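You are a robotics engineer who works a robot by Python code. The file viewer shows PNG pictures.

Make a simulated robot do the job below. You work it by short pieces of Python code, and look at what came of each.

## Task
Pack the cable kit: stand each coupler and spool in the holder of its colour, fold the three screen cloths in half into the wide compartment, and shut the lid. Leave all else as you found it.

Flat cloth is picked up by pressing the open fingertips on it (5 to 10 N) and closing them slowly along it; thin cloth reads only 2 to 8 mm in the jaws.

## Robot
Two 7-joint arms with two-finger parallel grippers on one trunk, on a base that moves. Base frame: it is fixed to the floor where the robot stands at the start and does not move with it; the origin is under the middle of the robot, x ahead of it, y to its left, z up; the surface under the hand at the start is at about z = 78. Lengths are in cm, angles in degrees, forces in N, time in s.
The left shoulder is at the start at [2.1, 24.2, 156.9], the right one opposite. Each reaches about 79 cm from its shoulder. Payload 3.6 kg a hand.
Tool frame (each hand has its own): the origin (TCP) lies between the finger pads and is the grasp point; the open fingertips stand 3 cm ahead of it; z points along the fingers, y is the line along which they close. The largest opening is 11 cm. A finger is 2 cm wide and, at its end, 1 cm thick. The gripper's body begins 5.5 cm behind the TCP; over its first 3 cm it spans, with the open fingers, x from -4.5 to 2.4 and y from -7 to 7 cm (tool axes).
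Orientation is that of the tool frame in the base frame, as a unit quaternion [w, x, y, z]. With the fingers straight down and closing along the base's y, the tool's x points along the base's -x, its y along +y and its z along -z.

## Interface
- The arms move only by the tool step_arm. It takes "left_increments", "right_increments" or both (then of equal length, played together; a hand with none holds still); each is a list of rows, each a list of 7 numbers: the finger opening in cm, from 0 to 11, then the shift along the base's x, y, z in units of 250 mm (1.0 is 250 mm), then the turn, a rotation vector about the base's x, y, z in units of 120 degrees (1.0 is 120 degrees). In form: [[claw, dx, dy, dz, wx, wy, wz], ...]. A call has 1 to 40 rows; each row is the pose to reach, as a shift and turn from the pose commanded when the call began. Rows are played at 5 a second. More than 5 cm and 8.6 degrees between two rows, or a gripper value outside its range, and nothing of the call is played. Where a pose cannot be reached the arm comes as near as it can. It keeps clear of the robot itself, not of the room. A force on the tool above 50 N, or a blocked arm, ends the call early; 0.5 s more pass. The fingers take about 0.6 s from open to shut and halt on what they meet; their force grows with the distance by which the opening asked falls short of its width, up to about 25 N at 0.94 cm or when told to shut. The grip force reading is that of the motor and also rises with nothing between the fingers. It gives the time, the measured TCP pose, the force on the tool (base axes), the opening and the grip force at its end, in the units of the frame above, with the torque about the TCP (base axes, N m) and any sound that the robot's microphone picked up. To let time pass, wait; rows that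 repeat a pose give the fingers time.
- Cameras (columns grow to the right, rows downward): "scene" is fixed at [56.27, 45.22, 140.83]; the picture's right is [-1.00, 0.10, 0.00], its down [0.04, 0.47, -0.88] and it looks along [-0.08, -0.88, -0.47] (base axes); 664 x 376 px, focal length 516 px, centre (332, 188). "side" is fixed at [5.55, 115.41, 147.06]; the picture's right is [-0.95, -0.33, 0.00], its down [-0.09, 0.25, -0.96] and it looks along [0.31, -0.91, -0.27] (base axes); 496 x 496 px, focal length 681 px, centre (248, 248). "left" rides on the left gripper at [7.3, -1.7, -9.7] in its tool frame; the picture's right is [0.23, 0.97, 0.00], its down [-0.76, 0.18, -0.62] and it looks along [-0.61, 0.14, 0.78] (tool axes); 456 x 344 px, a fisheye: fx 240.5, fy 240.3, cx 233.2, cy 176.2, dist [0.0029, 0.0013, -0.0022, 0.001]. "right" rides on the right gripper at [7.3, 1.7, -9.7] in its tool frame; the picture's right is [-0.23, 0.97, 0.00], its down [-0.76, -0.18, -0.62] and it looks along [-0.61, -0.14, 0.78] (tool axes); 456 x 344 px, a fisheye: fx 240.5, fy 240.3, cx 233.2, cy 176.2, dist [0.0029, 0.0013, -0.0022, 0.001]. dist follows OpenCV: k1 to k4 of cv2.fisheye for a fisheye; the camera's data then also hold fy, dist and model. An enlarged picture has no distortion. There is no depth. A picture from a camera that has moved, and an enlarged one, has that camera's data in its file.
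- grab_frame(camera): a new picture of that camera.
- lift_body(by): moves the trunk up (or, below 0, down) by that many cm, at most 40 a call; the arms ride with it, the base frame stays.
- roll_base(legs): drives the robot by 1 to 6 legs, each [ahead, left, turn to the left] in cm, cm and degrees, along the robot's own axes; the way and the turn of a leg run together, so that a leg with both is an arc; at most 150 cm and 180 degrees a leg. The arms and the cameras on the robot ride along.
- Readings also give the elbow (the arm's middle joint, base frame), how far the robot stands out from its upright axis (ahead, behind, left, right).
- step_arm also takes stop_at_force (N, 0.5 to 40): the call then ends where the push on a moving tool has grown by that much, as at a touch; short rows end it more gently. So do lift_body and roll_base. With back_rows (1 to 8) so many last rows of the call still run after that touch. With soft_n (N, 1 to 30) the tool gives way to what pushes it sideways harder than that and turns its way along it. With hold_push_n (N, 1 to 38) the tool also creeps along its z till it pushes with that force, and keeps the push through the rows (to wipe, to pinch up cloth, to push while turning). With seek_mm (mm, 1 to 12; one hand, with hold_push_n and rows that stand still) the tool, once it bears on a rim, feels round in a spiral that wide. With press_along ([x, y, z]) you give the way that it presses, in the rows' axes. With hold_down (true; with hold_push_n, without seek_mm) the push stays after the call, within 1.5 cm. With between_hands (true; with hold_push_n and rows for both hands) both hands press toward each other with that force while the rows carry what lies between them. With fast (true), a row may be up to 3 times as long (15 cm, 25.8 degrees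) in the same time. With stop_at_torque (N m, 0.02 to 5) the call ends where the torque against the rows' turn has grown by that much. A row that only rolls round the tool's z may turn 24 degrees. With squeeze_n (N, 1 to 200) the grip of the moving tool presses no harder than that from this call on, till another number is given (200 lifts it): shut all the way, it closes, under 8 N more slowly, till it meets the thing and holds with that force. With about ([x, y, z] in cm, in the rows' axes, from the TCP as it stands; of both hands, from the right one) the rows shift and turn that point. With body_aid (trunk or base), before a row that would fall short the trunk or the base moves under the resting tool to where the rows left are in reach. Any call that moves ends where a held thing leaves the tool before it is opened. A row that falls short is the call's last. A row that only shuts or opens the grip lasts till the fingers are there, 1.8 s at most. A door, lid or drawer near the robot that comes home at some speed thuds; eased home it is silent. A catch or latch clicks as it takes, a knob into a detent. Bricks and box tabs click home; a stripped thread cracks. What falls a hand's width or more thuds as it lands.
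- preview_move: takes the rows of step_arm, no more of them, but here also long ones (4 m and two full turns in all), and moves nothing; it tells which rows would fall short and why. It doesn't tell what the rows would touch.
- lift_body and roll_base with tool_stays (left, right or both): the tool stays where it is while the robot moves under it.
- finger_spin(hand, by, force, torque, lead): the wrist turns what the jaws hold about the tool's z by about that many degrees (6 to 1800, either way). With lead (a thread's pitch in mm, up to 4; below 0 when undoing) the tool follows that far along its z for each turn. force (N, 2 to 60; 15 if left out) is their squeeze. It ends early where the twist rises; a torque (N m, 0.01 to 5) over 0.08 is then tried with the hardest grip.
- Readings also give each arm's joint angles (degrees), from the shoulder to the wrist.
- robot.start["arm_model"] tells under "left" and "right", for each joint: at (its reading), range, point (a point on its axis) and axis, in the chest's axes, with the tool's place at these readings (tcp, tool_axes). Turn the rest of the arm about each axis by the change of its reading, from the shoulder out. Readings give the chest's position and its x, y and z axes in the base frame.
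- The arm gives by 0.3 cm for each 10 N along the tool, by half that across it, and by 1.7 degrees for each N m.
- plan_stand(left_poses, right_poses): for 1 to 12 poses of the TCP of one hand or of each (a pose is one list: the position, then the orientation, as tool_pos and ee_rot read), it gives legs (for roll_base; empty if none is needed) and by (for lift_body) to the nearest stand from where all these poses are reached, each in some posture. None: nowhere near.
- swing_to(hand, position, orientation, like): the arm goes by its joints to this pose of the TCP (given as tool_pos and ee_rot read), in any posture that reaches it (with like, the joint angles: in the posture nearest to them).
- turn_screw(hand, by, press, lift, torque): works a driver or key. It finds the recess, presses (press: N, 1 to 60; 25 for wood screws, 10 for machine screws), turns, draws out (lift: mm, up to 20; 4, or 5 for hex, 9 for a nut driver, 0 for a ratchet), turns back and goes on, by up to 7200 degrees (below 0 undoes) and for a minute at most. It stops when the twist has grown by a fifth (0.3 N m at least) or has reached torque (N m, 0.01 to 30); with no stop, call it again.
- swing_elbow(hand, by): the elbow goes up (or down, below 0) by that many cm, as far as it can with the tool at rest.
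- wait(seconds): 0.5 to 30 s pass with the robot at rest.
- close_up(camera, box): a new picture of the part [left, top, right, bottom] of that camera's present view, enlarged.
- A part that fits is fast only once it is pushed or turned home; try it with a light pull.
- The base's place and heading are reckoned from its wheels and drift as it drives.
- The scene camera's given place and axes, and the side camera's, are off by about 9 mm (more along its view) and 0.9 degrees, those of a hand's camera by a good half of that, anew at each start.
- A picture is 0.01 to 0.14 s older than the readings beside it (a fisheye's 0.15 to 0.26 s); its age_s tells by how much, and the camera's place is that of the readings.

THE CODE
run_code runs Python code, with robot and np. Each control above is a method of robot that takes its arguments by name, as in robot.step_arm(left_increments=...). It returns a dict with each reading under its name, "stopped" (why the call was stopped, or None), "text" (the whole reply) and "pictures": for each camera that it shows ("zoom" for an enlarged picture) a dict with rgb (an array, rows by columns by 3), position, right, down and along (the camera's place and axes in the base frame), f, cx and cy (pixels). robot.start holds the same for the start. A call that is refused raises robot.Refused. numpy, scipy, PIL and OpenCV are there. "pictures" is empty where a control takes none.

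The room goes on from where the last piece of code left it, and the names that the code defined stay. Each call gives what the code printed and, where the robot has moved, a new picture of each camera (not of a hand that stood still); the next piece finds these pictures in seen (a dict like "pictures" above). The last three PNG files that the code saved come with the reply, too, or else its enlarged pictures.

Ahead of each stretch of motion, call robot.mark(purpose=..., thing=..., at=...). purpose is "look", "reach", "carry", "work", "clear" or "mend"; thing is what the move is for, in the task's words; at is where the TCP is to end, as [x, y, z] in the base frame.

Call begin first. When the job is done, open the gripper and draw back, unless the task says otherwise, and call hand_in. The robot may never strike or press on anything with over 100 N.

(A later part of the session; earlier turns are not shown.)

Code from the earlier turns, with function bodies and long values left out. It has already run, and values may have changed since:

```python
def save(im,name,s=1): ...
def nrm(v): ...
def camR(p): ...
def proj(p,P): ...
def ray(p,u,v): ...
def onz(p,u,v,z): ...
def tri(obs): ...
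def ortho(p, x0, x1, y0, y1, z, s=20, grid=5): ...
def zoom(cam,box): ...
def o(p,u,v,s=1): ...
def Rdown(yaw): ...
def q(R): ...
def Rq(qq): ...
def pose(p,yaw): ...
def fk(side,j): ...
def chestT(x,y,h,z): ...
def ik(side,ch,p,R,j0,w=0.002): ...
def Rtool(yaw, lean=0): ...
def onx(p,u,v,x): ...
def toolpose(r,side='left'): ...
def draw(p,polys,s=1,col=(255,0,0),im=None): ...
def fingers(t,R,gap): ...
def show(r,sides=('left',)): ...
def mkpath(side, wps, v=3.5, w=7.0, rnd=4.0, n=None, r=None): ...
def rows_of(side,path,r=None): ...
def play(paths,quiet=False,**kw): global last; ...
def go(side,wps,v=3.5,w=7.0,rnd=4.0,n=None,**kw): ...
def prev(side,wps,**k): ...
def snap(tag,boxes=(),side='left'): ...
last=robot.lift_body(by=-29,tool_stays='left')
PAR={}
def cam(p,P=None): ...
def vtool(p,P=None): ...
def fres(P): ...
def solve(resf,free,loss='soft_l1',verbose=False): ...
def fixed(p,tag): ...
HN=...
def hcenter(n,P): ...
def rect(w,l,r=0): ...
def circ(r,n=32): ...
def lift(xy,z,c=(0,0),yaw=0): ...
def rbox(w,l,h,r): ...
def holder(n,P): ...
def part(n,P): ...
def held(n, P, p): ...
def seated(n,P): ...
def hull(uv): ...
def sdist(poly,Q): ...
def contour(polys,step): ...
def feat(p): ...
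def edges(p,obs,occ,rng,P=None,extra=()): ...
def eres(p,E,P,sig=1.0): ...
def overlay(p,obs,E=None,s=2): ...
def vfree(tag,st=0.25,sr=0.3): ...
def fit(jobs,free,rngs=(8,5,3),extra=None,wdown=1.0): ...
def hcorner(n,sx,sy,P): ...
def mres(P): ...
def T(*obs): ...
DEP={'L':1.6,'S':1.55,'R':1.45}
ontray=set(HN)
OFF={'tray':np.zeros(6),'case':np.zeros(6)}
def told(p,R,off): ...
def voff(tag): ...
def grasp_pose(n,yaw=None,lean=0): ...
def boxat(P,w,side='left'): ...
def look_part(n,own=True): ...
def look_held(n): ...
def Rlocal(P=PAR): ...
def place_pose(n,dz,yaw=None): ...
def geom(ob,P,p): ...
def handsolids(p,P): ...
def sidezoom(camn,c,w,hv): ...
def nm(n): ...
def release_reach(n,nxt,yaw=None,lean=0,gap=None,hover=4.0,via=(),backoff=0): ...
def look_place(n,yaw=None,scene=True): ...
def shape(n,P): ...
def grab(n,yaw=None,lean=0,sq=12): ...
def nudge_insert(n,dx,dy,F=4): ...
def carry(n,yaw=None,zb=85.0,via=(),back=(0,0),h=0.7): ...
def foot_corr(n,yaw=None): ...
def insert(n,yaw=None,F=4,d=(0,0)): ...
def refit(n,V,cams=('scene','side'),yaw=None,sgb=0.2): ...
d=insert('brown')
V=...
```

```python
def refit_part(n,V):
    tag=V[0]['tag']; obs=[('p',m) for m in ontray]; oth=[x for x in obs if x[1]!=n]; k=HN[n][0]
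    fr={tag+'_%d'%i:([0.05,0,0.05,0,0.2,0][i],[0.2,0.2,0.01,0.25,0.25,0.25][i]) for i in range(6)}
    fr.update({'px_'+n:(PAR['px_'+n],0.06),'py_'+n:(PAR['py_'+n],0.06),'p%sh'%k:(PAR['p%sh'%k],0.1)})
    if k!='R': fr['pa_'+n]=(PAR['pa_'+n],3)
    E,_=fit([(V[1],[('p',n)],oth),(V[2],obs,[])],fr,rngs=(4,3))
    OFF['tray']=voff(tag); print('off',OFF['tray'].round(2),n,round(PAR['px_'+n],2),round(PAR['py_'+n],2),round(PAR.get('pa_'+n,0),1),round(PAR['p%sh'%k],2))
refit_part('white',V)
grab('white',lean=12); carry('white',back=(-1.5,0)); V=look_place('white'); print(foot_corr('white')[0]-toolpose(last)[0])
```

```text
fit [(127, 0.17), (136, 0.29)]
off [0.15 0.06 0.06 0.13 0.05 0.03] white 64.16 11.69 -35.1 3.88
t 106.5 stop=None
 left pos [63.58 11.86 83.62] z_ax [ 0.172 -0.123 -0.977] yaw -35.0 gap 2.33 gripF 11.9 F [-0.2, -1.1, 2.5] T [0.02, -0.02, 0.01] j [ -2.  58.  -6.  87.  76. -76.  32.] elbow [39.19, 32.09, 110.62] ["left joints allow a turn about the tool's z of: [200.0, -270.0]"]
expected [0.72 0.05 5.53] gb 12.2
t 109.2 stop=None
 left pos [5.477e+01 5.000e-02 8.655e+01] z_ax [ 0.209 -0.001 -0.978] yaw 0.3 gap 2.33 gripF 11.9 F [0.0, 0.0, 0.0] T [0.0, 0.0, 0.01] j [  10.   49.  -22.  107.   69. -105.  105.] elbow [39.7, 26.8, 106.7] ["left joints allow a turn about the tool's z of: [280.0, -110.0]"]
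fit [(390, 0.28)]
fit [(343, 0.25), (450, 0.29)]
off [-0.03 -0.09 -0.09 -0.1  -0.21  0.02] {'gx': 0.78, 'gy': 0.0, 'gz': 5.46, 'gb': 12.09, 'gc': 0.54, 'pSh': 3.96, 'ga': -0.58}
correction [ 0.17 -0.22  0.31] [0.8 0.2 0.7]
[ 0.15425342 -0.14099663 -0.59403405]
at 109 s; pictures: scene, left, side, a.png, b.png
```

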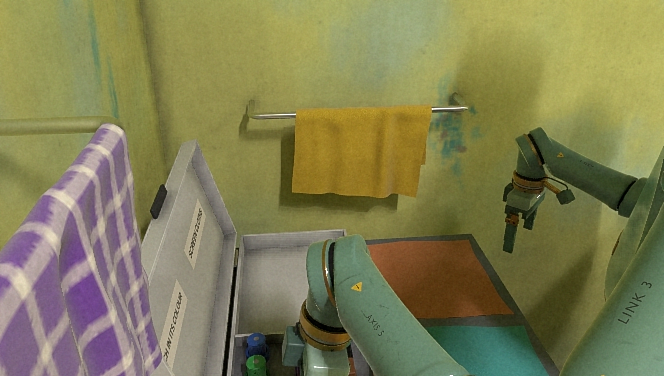

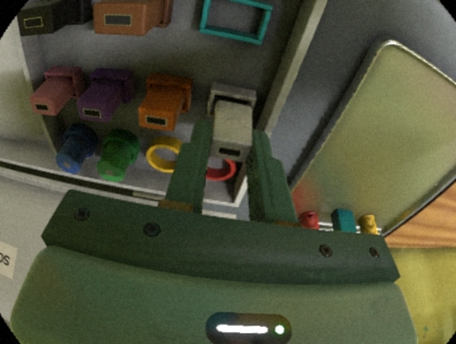

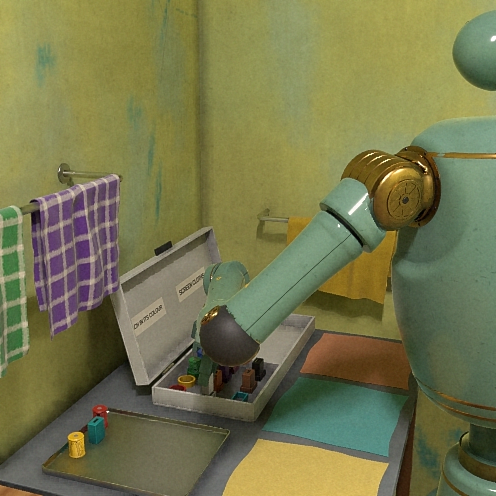

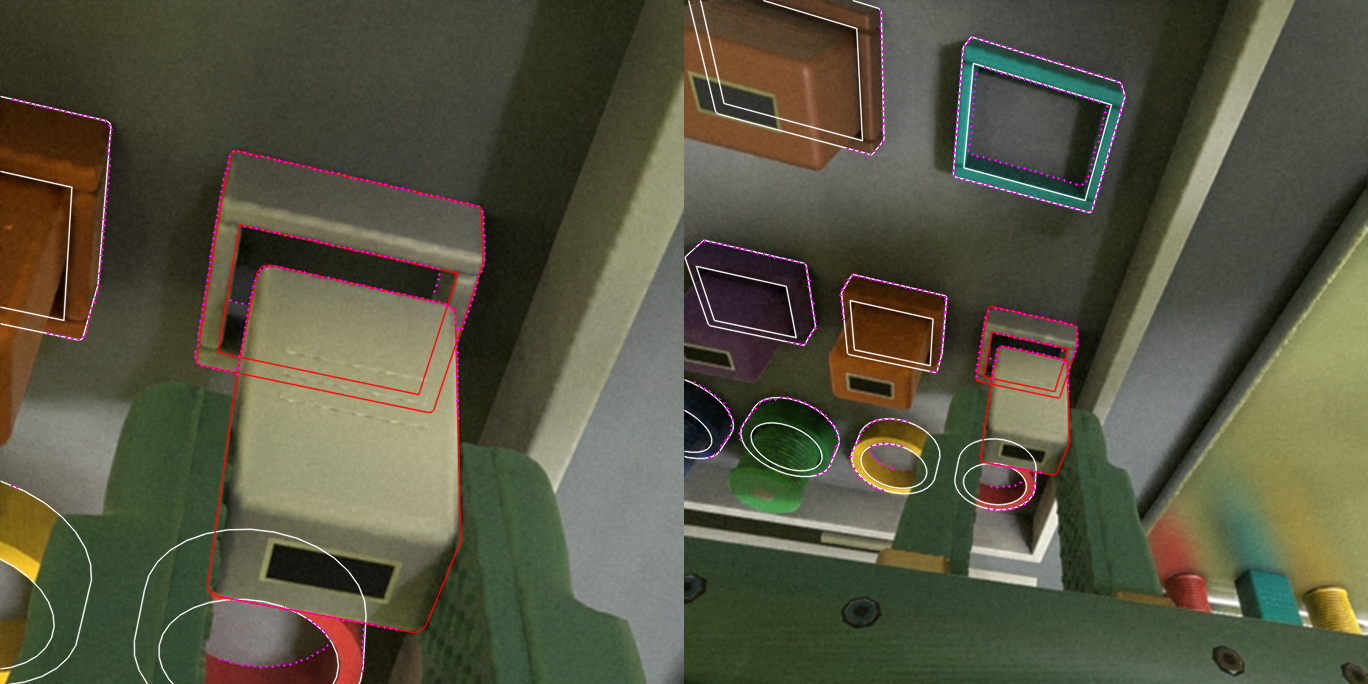

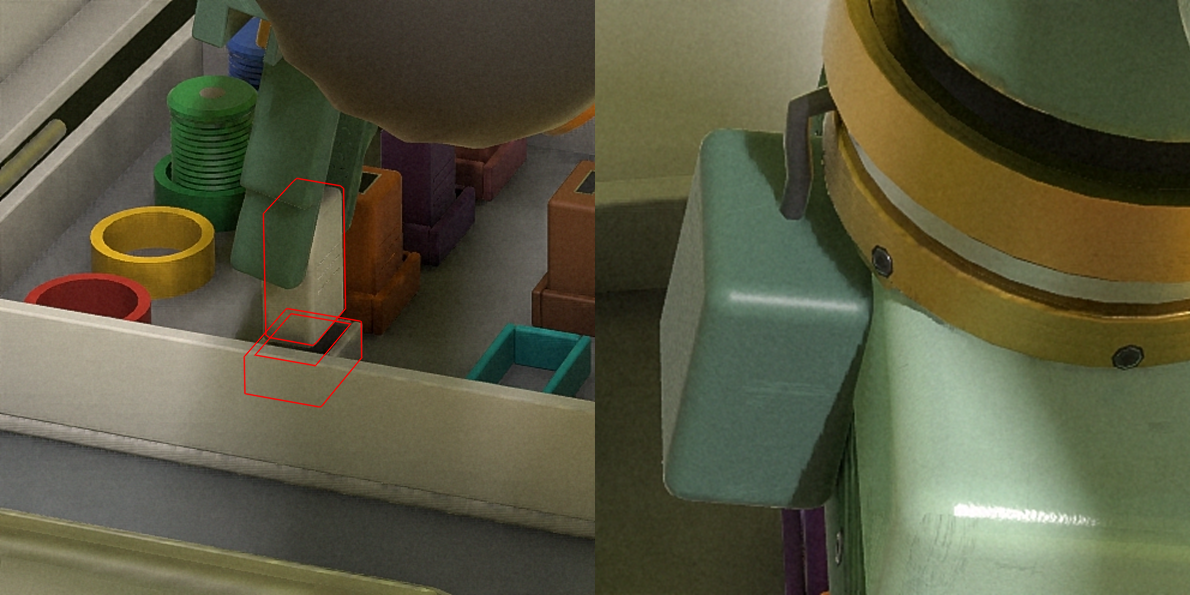

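```python
d=insert('white')
PAR['pSh']=3.98
if d>0.9: release_reach('white','yellow',yaw=0,lean=27,gap=3.9,hover=4.0); V=look_part('yellow'); refit_part('yellow',V)
```

```text
correction [ 0.15 -0.14 -0.59] [0. 0. 0.]
t 111.6 stop=stopped in row 9 (left hand): the force on the tool changed by as much as was asked; the commanded pose now lies on the row's line, as far along as the tool got
 left pos [54.96 -0.16 84.85] z_ax [ 0.209 -0.002 -0.978] yaw 0.2 gap 2.33 gripF 11.7 F [-0.9, 0.1, 1.9] T [0.02, 0.0, 0.02] j [  11.   47.  -23.  104.   66. -102.  103.] elbow [39.3, 26.31, 106.1] ["left joints allow a turn about the tool's z of: [280.0, -120.0]", "stopped in row 9 (left hand): the force on the tool changed by as much as was asked; the commanded pose now lies on the row's line, as far along as the tool got"]
depth below rim 1.11
t 115.0 stop=None
 left pos [68.12 24.49 87.12] z_ax [ 0.453 -0.001 -0.892] yaw -0.2 gap 3.73 gripF 0.1 F [-0.1, 0.0, 0.3] T [0.0, 0.01, 0.0] j [-30.  65.  15.  89.  62. -56.  62.] elbow [36.59, 37.91, 115.7] ["left joints allow a turn about the tool's z of: [250.0, -280.0]"]
fit [(193, 0.27)]
fit [(144, 1.02), (193, 0.35)]
off [ 0.05 -0.09  0.26  0.22  0.16  0.02] yellow 70.28 24.53 0
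fit [(145, 0.61), (194, 0.44)]
off [ 0.21 -0.11  0.07 -0.01  0.23 -0.13] yellow 70.27 24.46 0 3.59
at 115 s; pictures: scene, left, side, a.png
```

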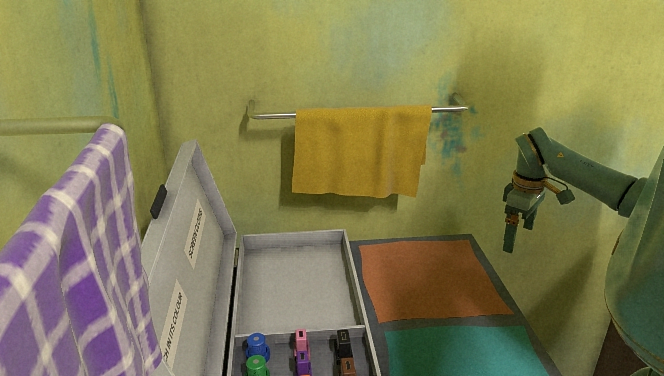

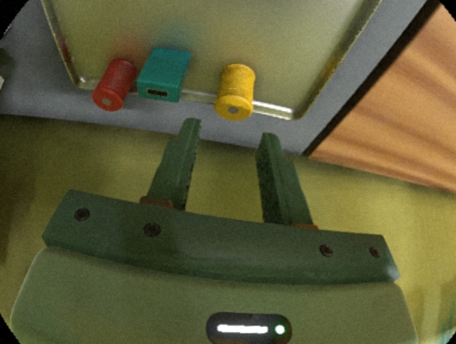

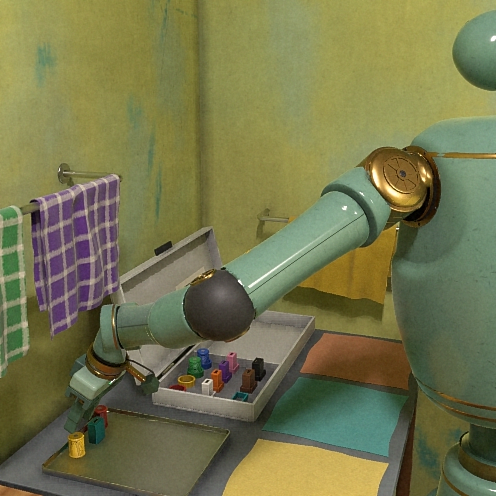

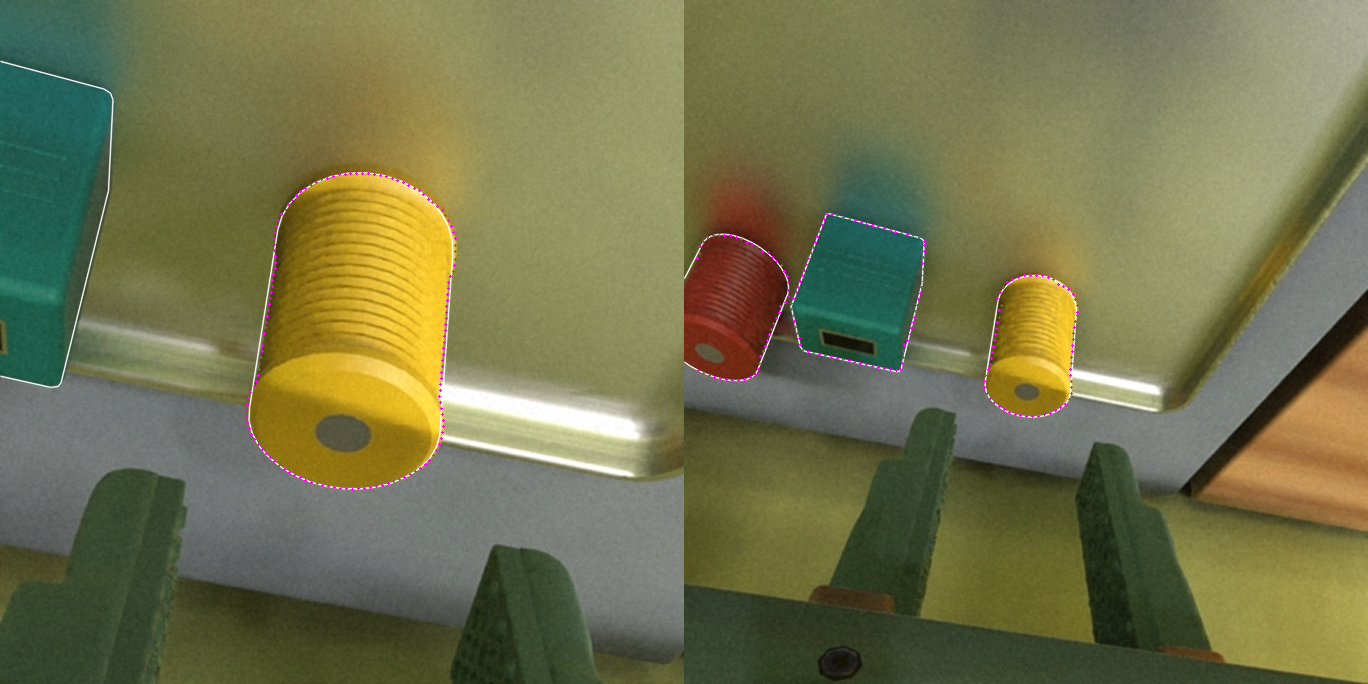

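```python
OFF['case']=np.array([0.03,-0.12,-0.09,0.0,0.0,0.0]); PAR['pRh']=3.64
grab('yellow',yaw=0,lean=27); carry('yellow',yaw=0,back=(-4,0),h=0.6); V=look_place('yellow',yaw=0); print(foot_corr('yellow',0)[0]-toolpose(last)[0])
refit('yellow',V,cams=('side',),yaw=0)
```

```text
t 117.5 stop=None
 left pos [69.07 24.53 83.26] z_ax [ 0.457  0.006 -0.89 ] yaw 0.5 gap 2.69 gripF 12.0 F [-0.5, 0.1, 0.2] T [-0.01, -0.05, 0.0] j [-19.  61.   5.  80.  59. -52.  58.] elbow [37.01, 36.02, 113.0] ["left joints allow a turn about the tool's z of: [250.0, -270.0]"]
expected [1.57 0.02 5.12] gb 27.1
t 121.0 stop=None
 left pos [61.2  -4.68 86.34] z_ax [ 0.459 -0.007 -0.889] yaw -0.3 gap 2.69 gripF 12.1 F [0.1, 0.0, 0.0] T [0.01, 0.02, 0.01] j [ 19.  40. -26.  96.  46. -98.  99.] elbow [39.91, 21.41, 104.49] ["left joints allow a turn about the tool's z of: [290.0, -130.0]"]
fit [(346, 0.26)]
fit [(411, 0.43), (397, 0.27)]
off [-0.01 -0.09 -0.09 -0.06  0.05  0.03] {'gx': 1.44, 'gy': 0.03, 'gz': 5.07, 'gb': 27.37, 'gc': 0.05, 'pRh': 3.48}
correction [-0.07 -0.02  0.18] [ 0.4 -0.1  0.3]
[-0.05866379  0.02055728 -0.7141577 ]
fit [(85, 0.53), (46, 0.32)]
{'gx': 1.41, 'gy': 0.04, 'gz': 5.18, 'gb': 27.59, 'gc': 0.04, 'pRh': 3.53} corr [-0.14  0.01 -0.63]
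at 121 s; pictures: scene, left, side, a.png, b.png, c.png
```

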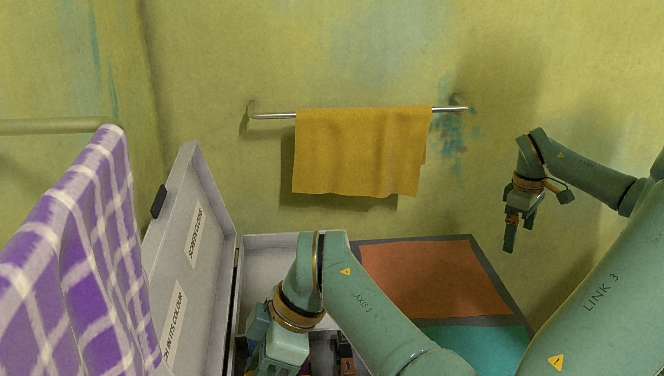

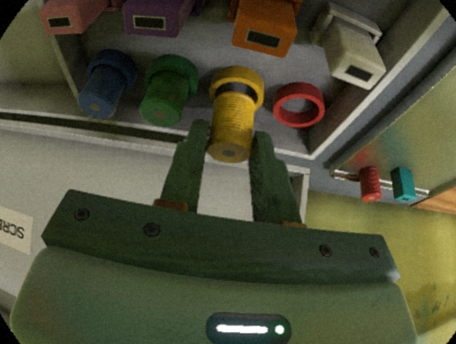

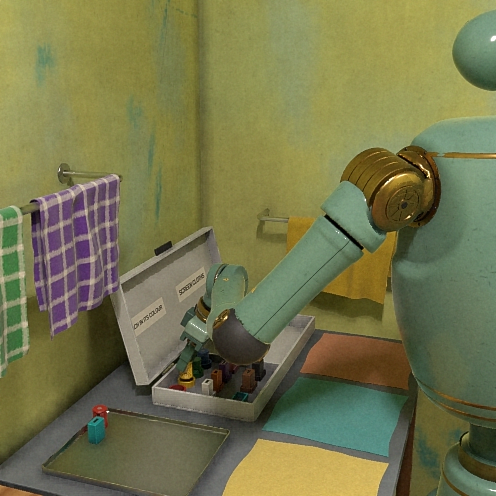

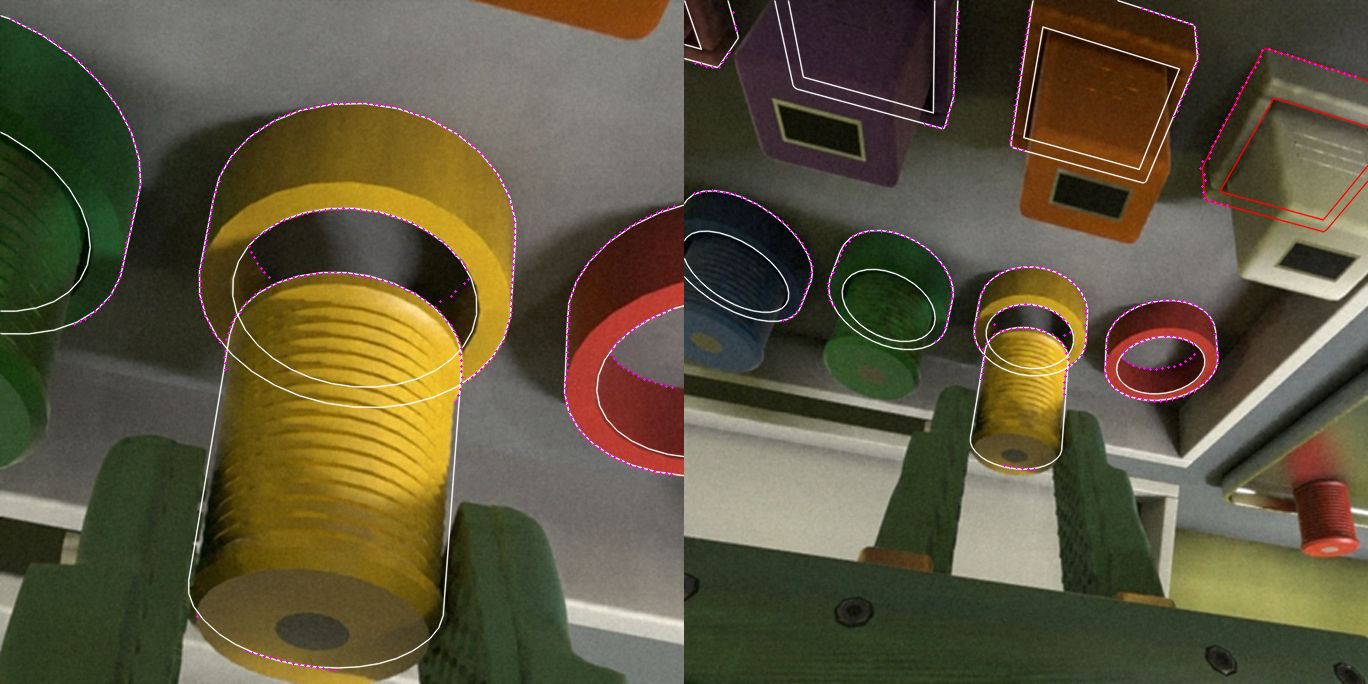

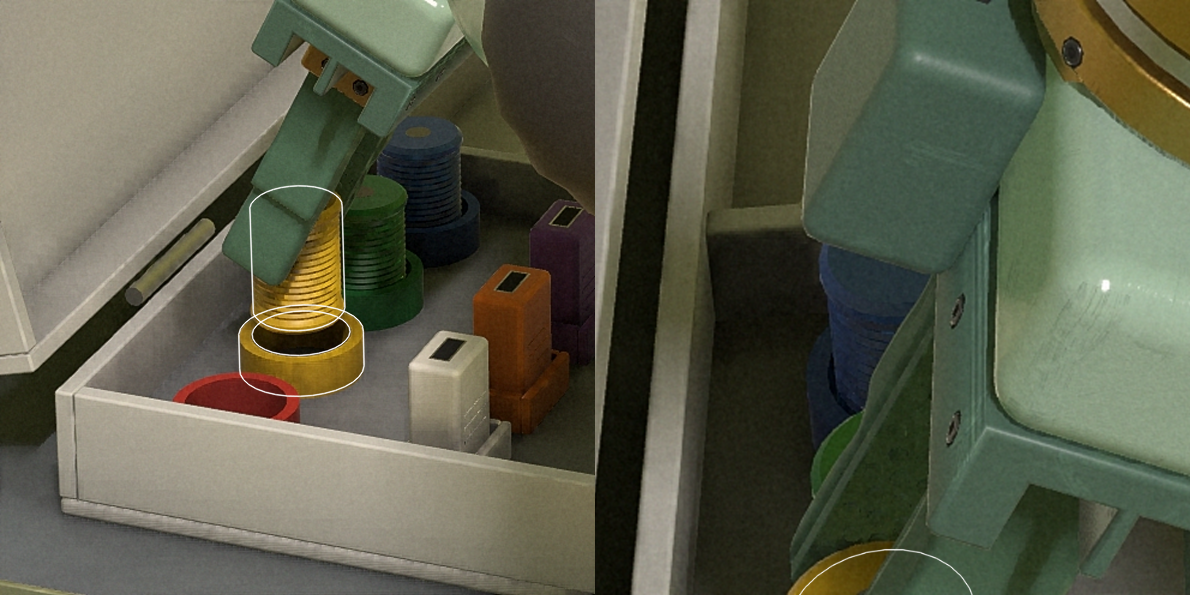

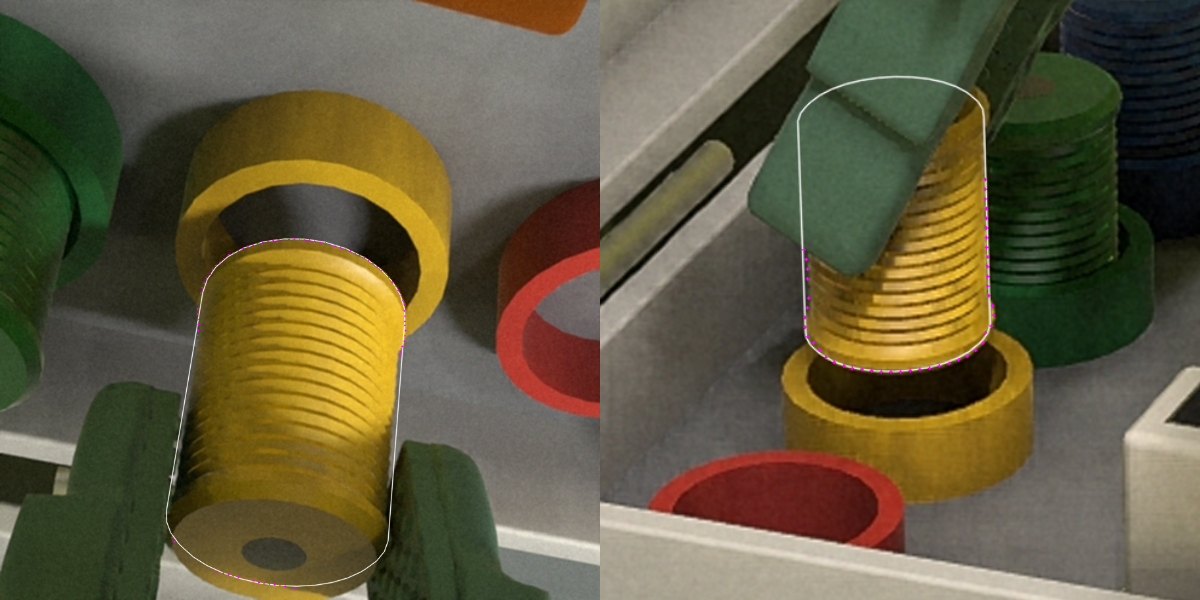

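```python
d=insert('yellow',yaw=0,d=(0.04,0))
PAR['pRh']=3.64; DEP['L']=1.6
if d>0.9: release_reach('yellow','teal',lean=27,gap=4.05,via=[([63,6,89.8],None,None)]); V=look_part('teal'); refit_part('teal',V)
```

```text
correction [-0.1   0.01 -0.63] [0. 0. 0.]
t 123.4 stop=stopped in row 9 (left hand): the force on the tool changed by as much as was asked; the commanded pose now lies on the row's line, as far along as the tool got
 left pos [61.17 -4.65 84.61] z_ax [ 0.459 -0.007 -0.889] yaw -0.3 gap 2.69 gripF 11.8 F [-0.4, -0.1, -0.1] T [0.0, -0.02, 0.0] j [ 19.  39. -27.  93.  44. -94.  98.] elbow [39.51, 21.31, 104.1] ["left joints allow a turn about the tool's z of: [300.0, -130.0]", "stopped in row 9 (left hand): the force on the tool changed by as much as was asked; the commanded pose now lies on the row's line, as far along as the tool got"]
depth below rim 1.10
t 126.7 stop=None
 left pos [67.38 19.28 87.15] z_ax [ 0.457 -0.008 -0.89 ] yaw -1.1 gap 4.09 gripF 0.0 F [-0.1, 0.1, 0.2] T [-0.01, 0.0, 0.0] j [-22.  69.   2.  93.  58. -58.  75.] elbow [38.81, 36.59, 116.4] ["left joints allow a turn about the tool's z of: [260.0, -280.0]"]
fit [(118, 0.3)]
fit [(159, 0.33), (119, 0.27)]
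off [ 0.13 -0.06 -0.04 -0.14  0.9  -0.14] teal 69.45 19.08 -0.9
fit [(158, 0.35), (118, 0.34)]
off [ 0.05 -0.04  0.03 -0.17  0.9   0.  ] teal 69.43 19.1 -0.6 3.95
at 127 s; pictures: scene, left, side, a.png
```

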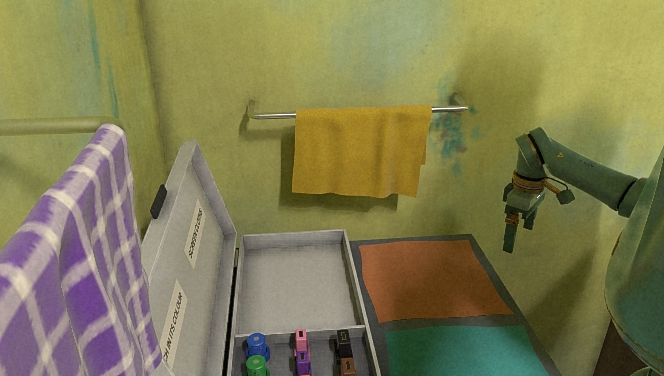

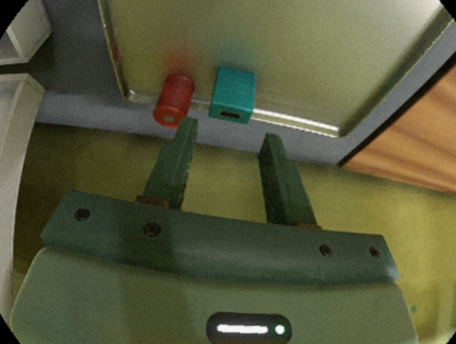

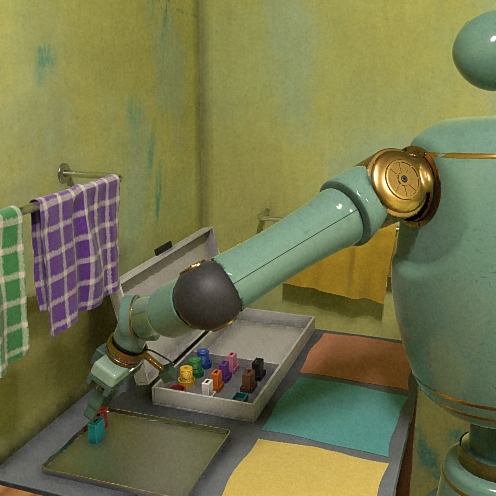

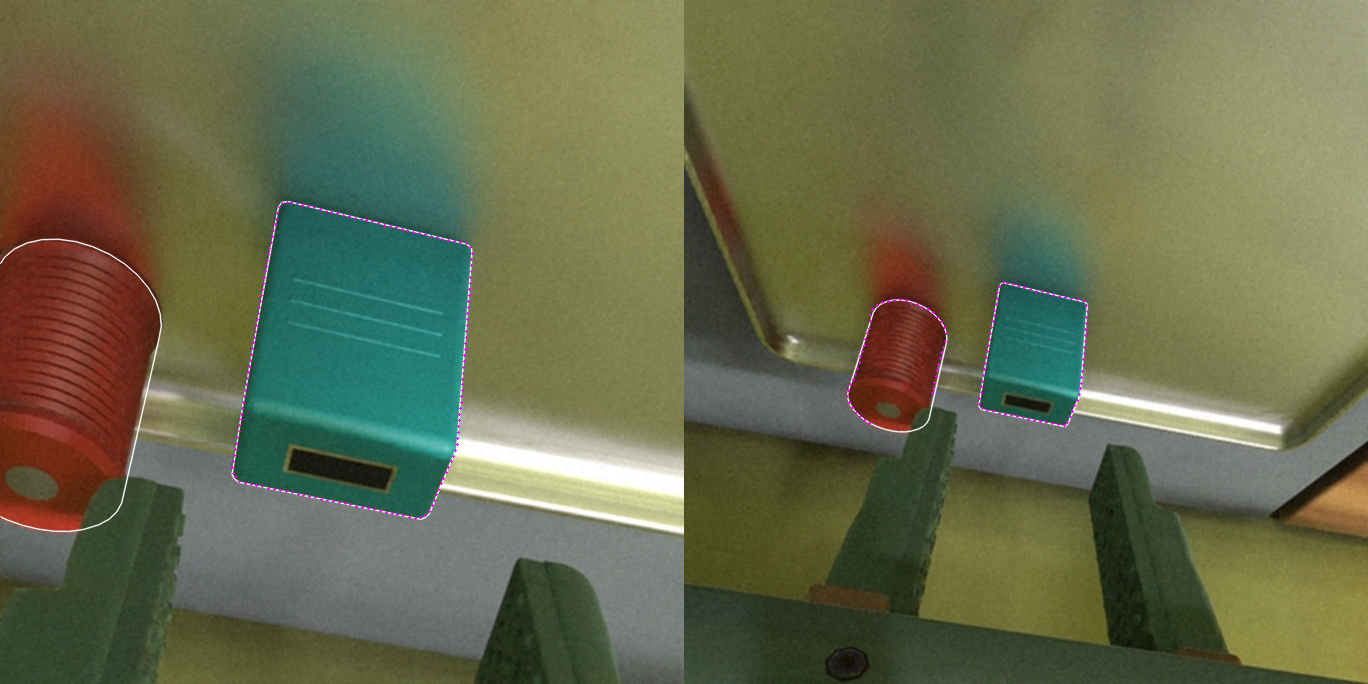

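```python
grab('teal',lean=27); PAR['gb']+=0.4; carry('teal',back=(-4,0),h=0.7); V=look_place('teal'); print(foot_corr('teal')[0]-toolpose(last)[0])
```

```text
t 129.0 stop=None
 left pos [68.34 19.08 83.38] z_ax [ 0.47   0.001 -0.883] yaw -0.6 gap 2.93 gripF 12.4 F [0.3, -0.1, 0.9] T [0.02, -0.06, 0.02] j [-12.  62.  -5.  85.  53. -56.  70.] elbow [38.4, 34.68, 112.7] ["left joints allow a turn about the tool's z of: [260.0, -270.0]"]
expected [1.53 0.02 5.2 ] gb 27.1
t 132.3 stop=None
 left pos [47.86 -1.24 86.5 ] z_ax [ 0.462  0.003 -0.887] yaw 0.4 gap 2.93 gripF 11.4 F [-0.3, 0.0, -0.2] T [0.0, -0.05, 0.0] j [   1.   42.  -28.  122.   43. -112.  120.] elbow [34.82, 27.3, 103.42] ["left joints allow a turn about the tool's z of: [330.0, -100.0]"]
fit [(186, 0.26)]
fit [(373, 0.24), (248, 0.24)]
off [-0.1  -0.14 -0.15 -0.06 -0.01  0.06] {'gx': 1.57, 'gy': 0.04, 'gz': 5.15, 'gb': 27.51, 'gc': 0.38, 'pLh': 3.95, 'ga': -0.31}
correction [ 0.12 -0.08  0.21] [0.4 0.1 0.4]
[ 0.11607097 -0.03427081 -0.694989  ]
at 132 s; pictures: scene, left, side, a.png, b.png
```

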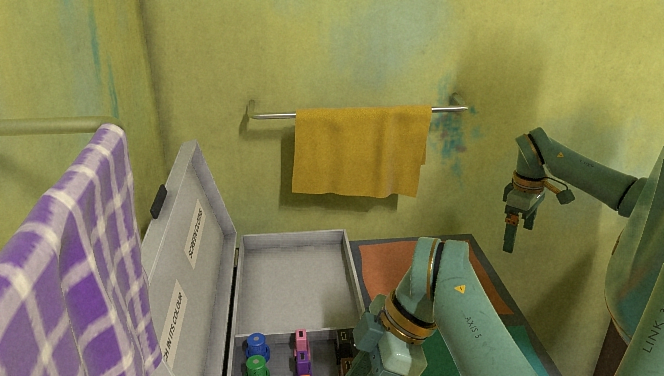

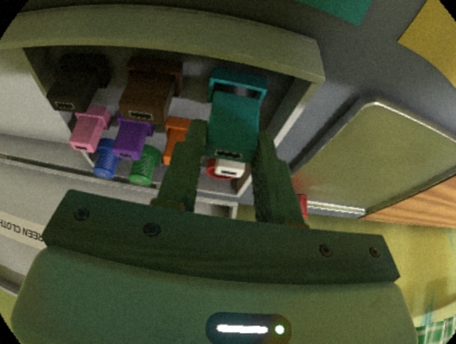

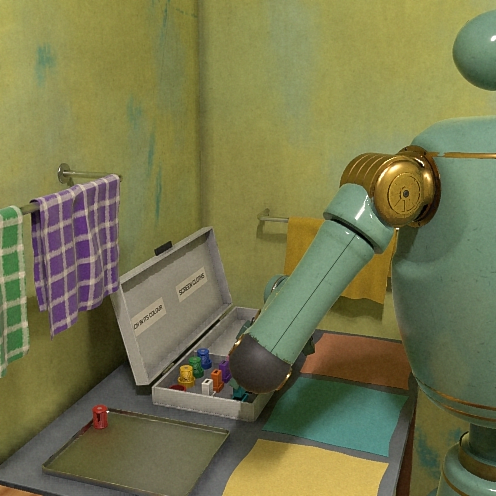

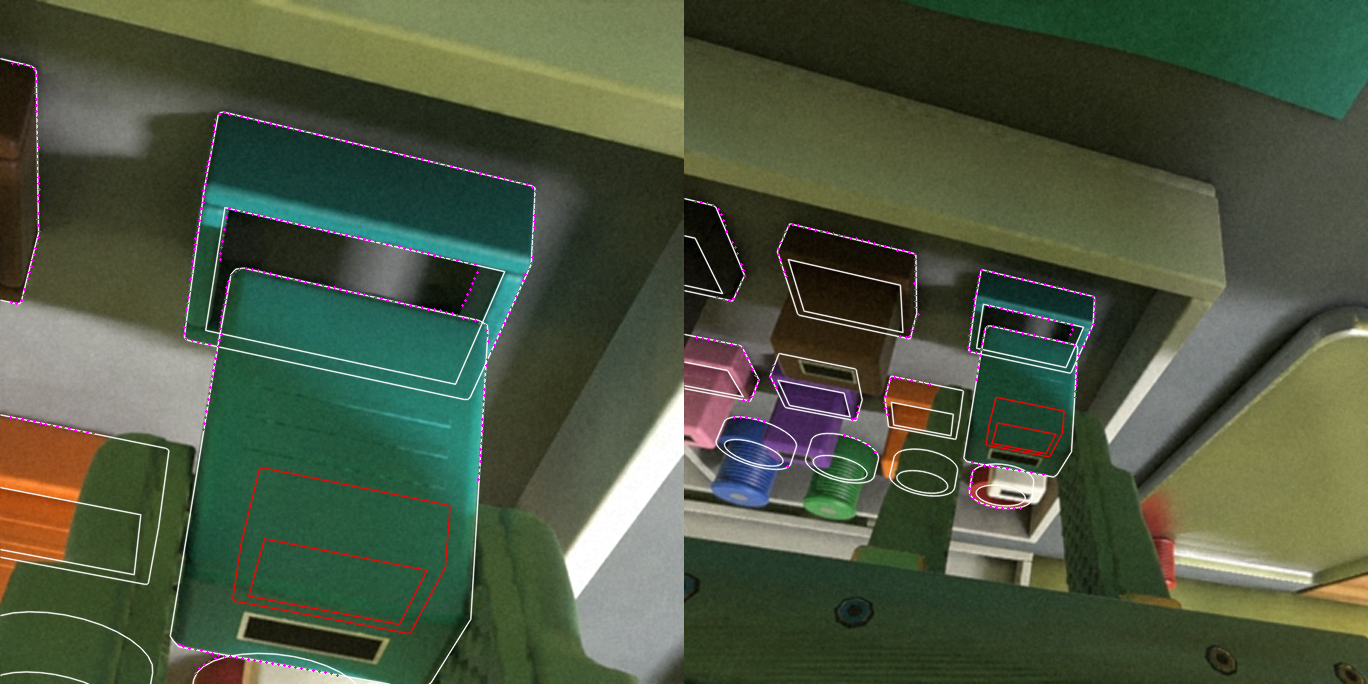

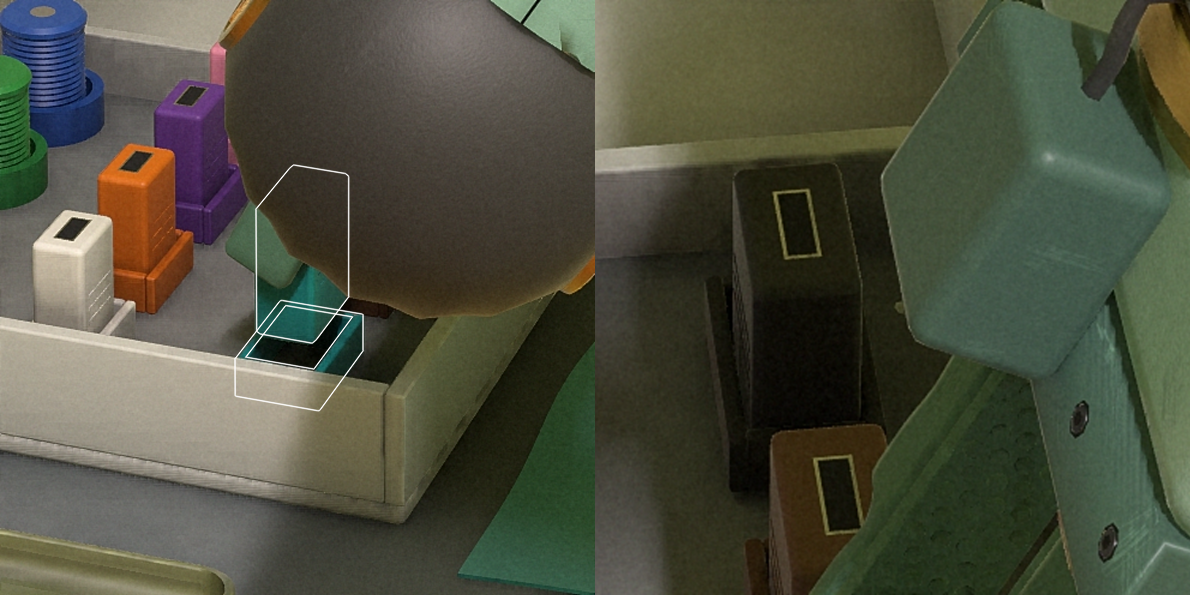

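```python
d=insert('teal')
DEP['R']=1.12
if d>0.9: release_reach('teal','red',yaw=0,lean=27,gap=4.2,via=[([60,9,89.8],None,None)]); V=look_part('red'); refit_part('red',V)
```

```text
correction [ 0.12 -0.03 -0.69] [0. 0. 0.]
t 134.7 stop=stopped in row 9 (left hand): the force on the tool changed by as much as was asked; the commanded pose now lies on the row's line, as far along as the tool got
 left pos [47.98 -1.28 84.68] z_ax [ 0.464  0.003 -0.886] yaw 0.4 gap 2.93 gripF 12.5 F [-0.4, 0.4, 1.5] T [0.0, -0.01, 0.0] j [   1.   41.  -30.  118.   40. -108.  119.] elbow [34.59, 27.22, 103.18] ["left joints allow a turn about the tool's z of: [330.0, -100.0]", "stopped in row 9 (left hand): the force on the tool changed by as much as was asked; the commanded pose now lies on the row's line, as far along as the tool got"]
depth below rim 1.13
t 138.1 stop=None
 left pos [69.51 14.63 87.33] z_ax [ 0.466 -0.002 -0.885] yaw -0.1 gap 4.03 gripF 0.0 F [-0.1, 0.0, 0.0] T [0.0, -0.01, 0.0] j [ -3.  63.  -8.  89.  57. -67.  76.] elbow [40.29, 33.19, 113.19] ["left joints allow a turn about the tool's z of: [260.0, -270.0]"]
fit [(65, 0.51)]
fit [(142, 1.0), (65, 0.7)]
off [-0.02 -0.07 -0.02 -0.01  0.69  0.  ] red 71.51 14.58 0
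fit [(143, 1.04), (65, 0.63)]
off [-0.17 -0.09  0.05  0.07  0.02  0.  ] red 71.53 14.58 0 3.67
at 138 s; pictures: scene, left, side, a.png
```

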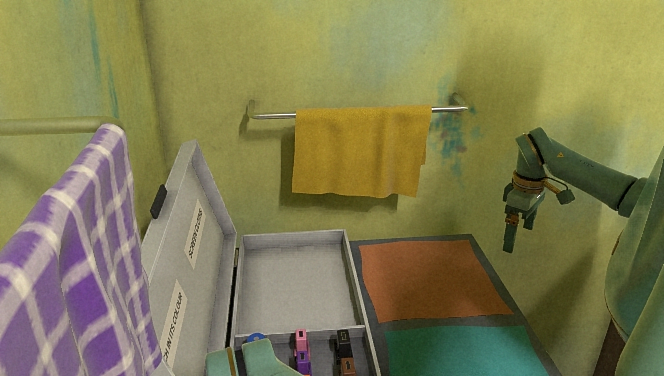

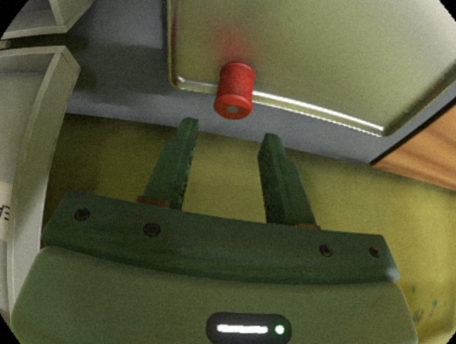

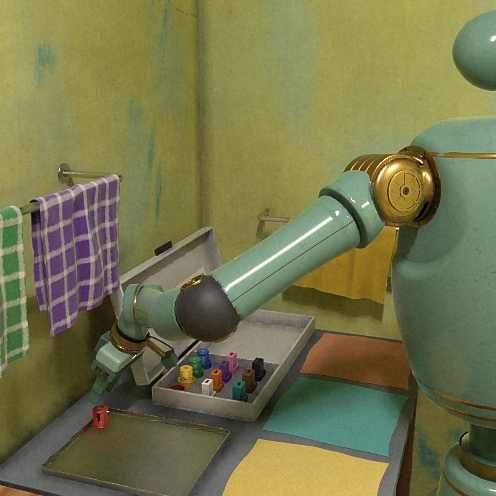

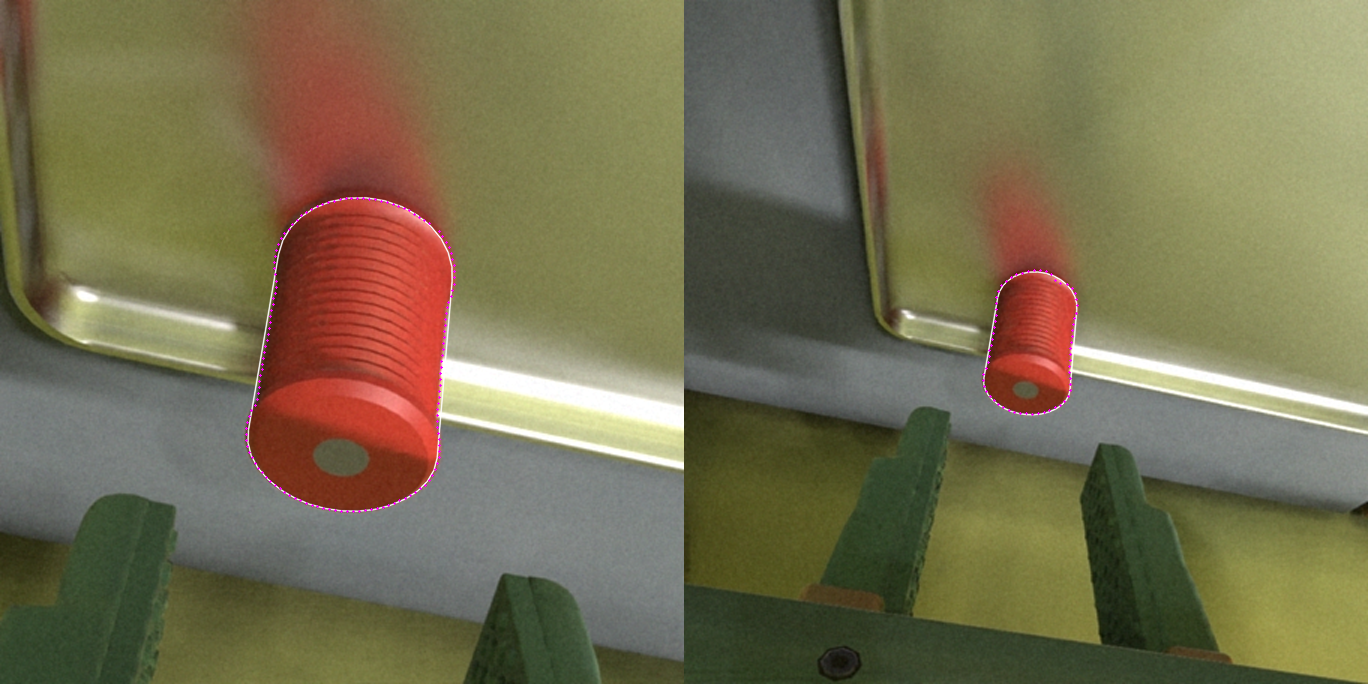

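```python
OFF['tray']=np.array([0.0,-0.08,0.02,0,0.3,0]); OFF['case']=np.array([0.02,-0.1,-0.09,0.0,0.0,0.0]); PAR['pRh']=3.64
grab('red',yaw=0,lean=27); carry('red',yaw=0,back=(-5,0),via=[([62.3,8,90.2],None,None)],h=0.6); V=look_place('red',yaw=0); print(foot_corr('red',0)[0]-toolpose(last)[0])
refit('red',V,cams=('side',),yaw=0)
```

```text
t 140.1 stop=None
 left pos [70.55 14.64 83.5 ] z_ax [ 0.455  0.003 -0.89 ] yaw 0.4 gap 2.71 gripF 7.1 F [0.0, 0.2, 0.1] T [-0.02, 0.01, -0.01] j [  3.  58. -12.  80.  54. -64.  70.] elbow [40.09, 30.89, 110.4] ["left joints allow a turn about the tool's z of: [260.0, -260.0]"]
expected [ 1.58 -0.01  5.3 ] gb 26.8
t 142.8 stop=None
 left pos [ 6.105e+01 -2.000e-02  8.650e+01] z_ax [ 0.455  0.003 -0.89 ] yaw -0.2 gap 2.69 gripF 11.4 F [-0.3, 0.0, -0.2] T [-0.01, -0.03, 0.0] j [ 12.  47. -23. 101.  49. -95.  99.] elbow [39.59, 25.78, 106.11] ["left joints allow a turn about the tool's z of: [290.0, -130.0]"]
fit [(217, 0.29)]
fit [(350, 0.42), (269, 0.32)]
off [ 0.   -0.05 -0.06 -0.1  -0.07 -0.05] {'gx': 1.6, 'gy': 0.03, 'gz': 5.31, 'gb': 26.92, 'gc': 0.32, 'pRh': 3.76}
correction [ 0.1  -0.13  0.29] [0.1 0.2 0.2]
[ 0.08331461 -0.10896535 -0.61254671]
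fit [(118, 0.52), (45, 0.37)]
{'gx': 1.62, 'gy': 0.02, 'gz': 5.27, 'gb': 27.03, 'gc': 0.13, 'pRh': 3.75} corr [ 0.12 -0.1  -0.64]
at 143 s; pictures: scene, left, side, a.png, b.png, c.png
```

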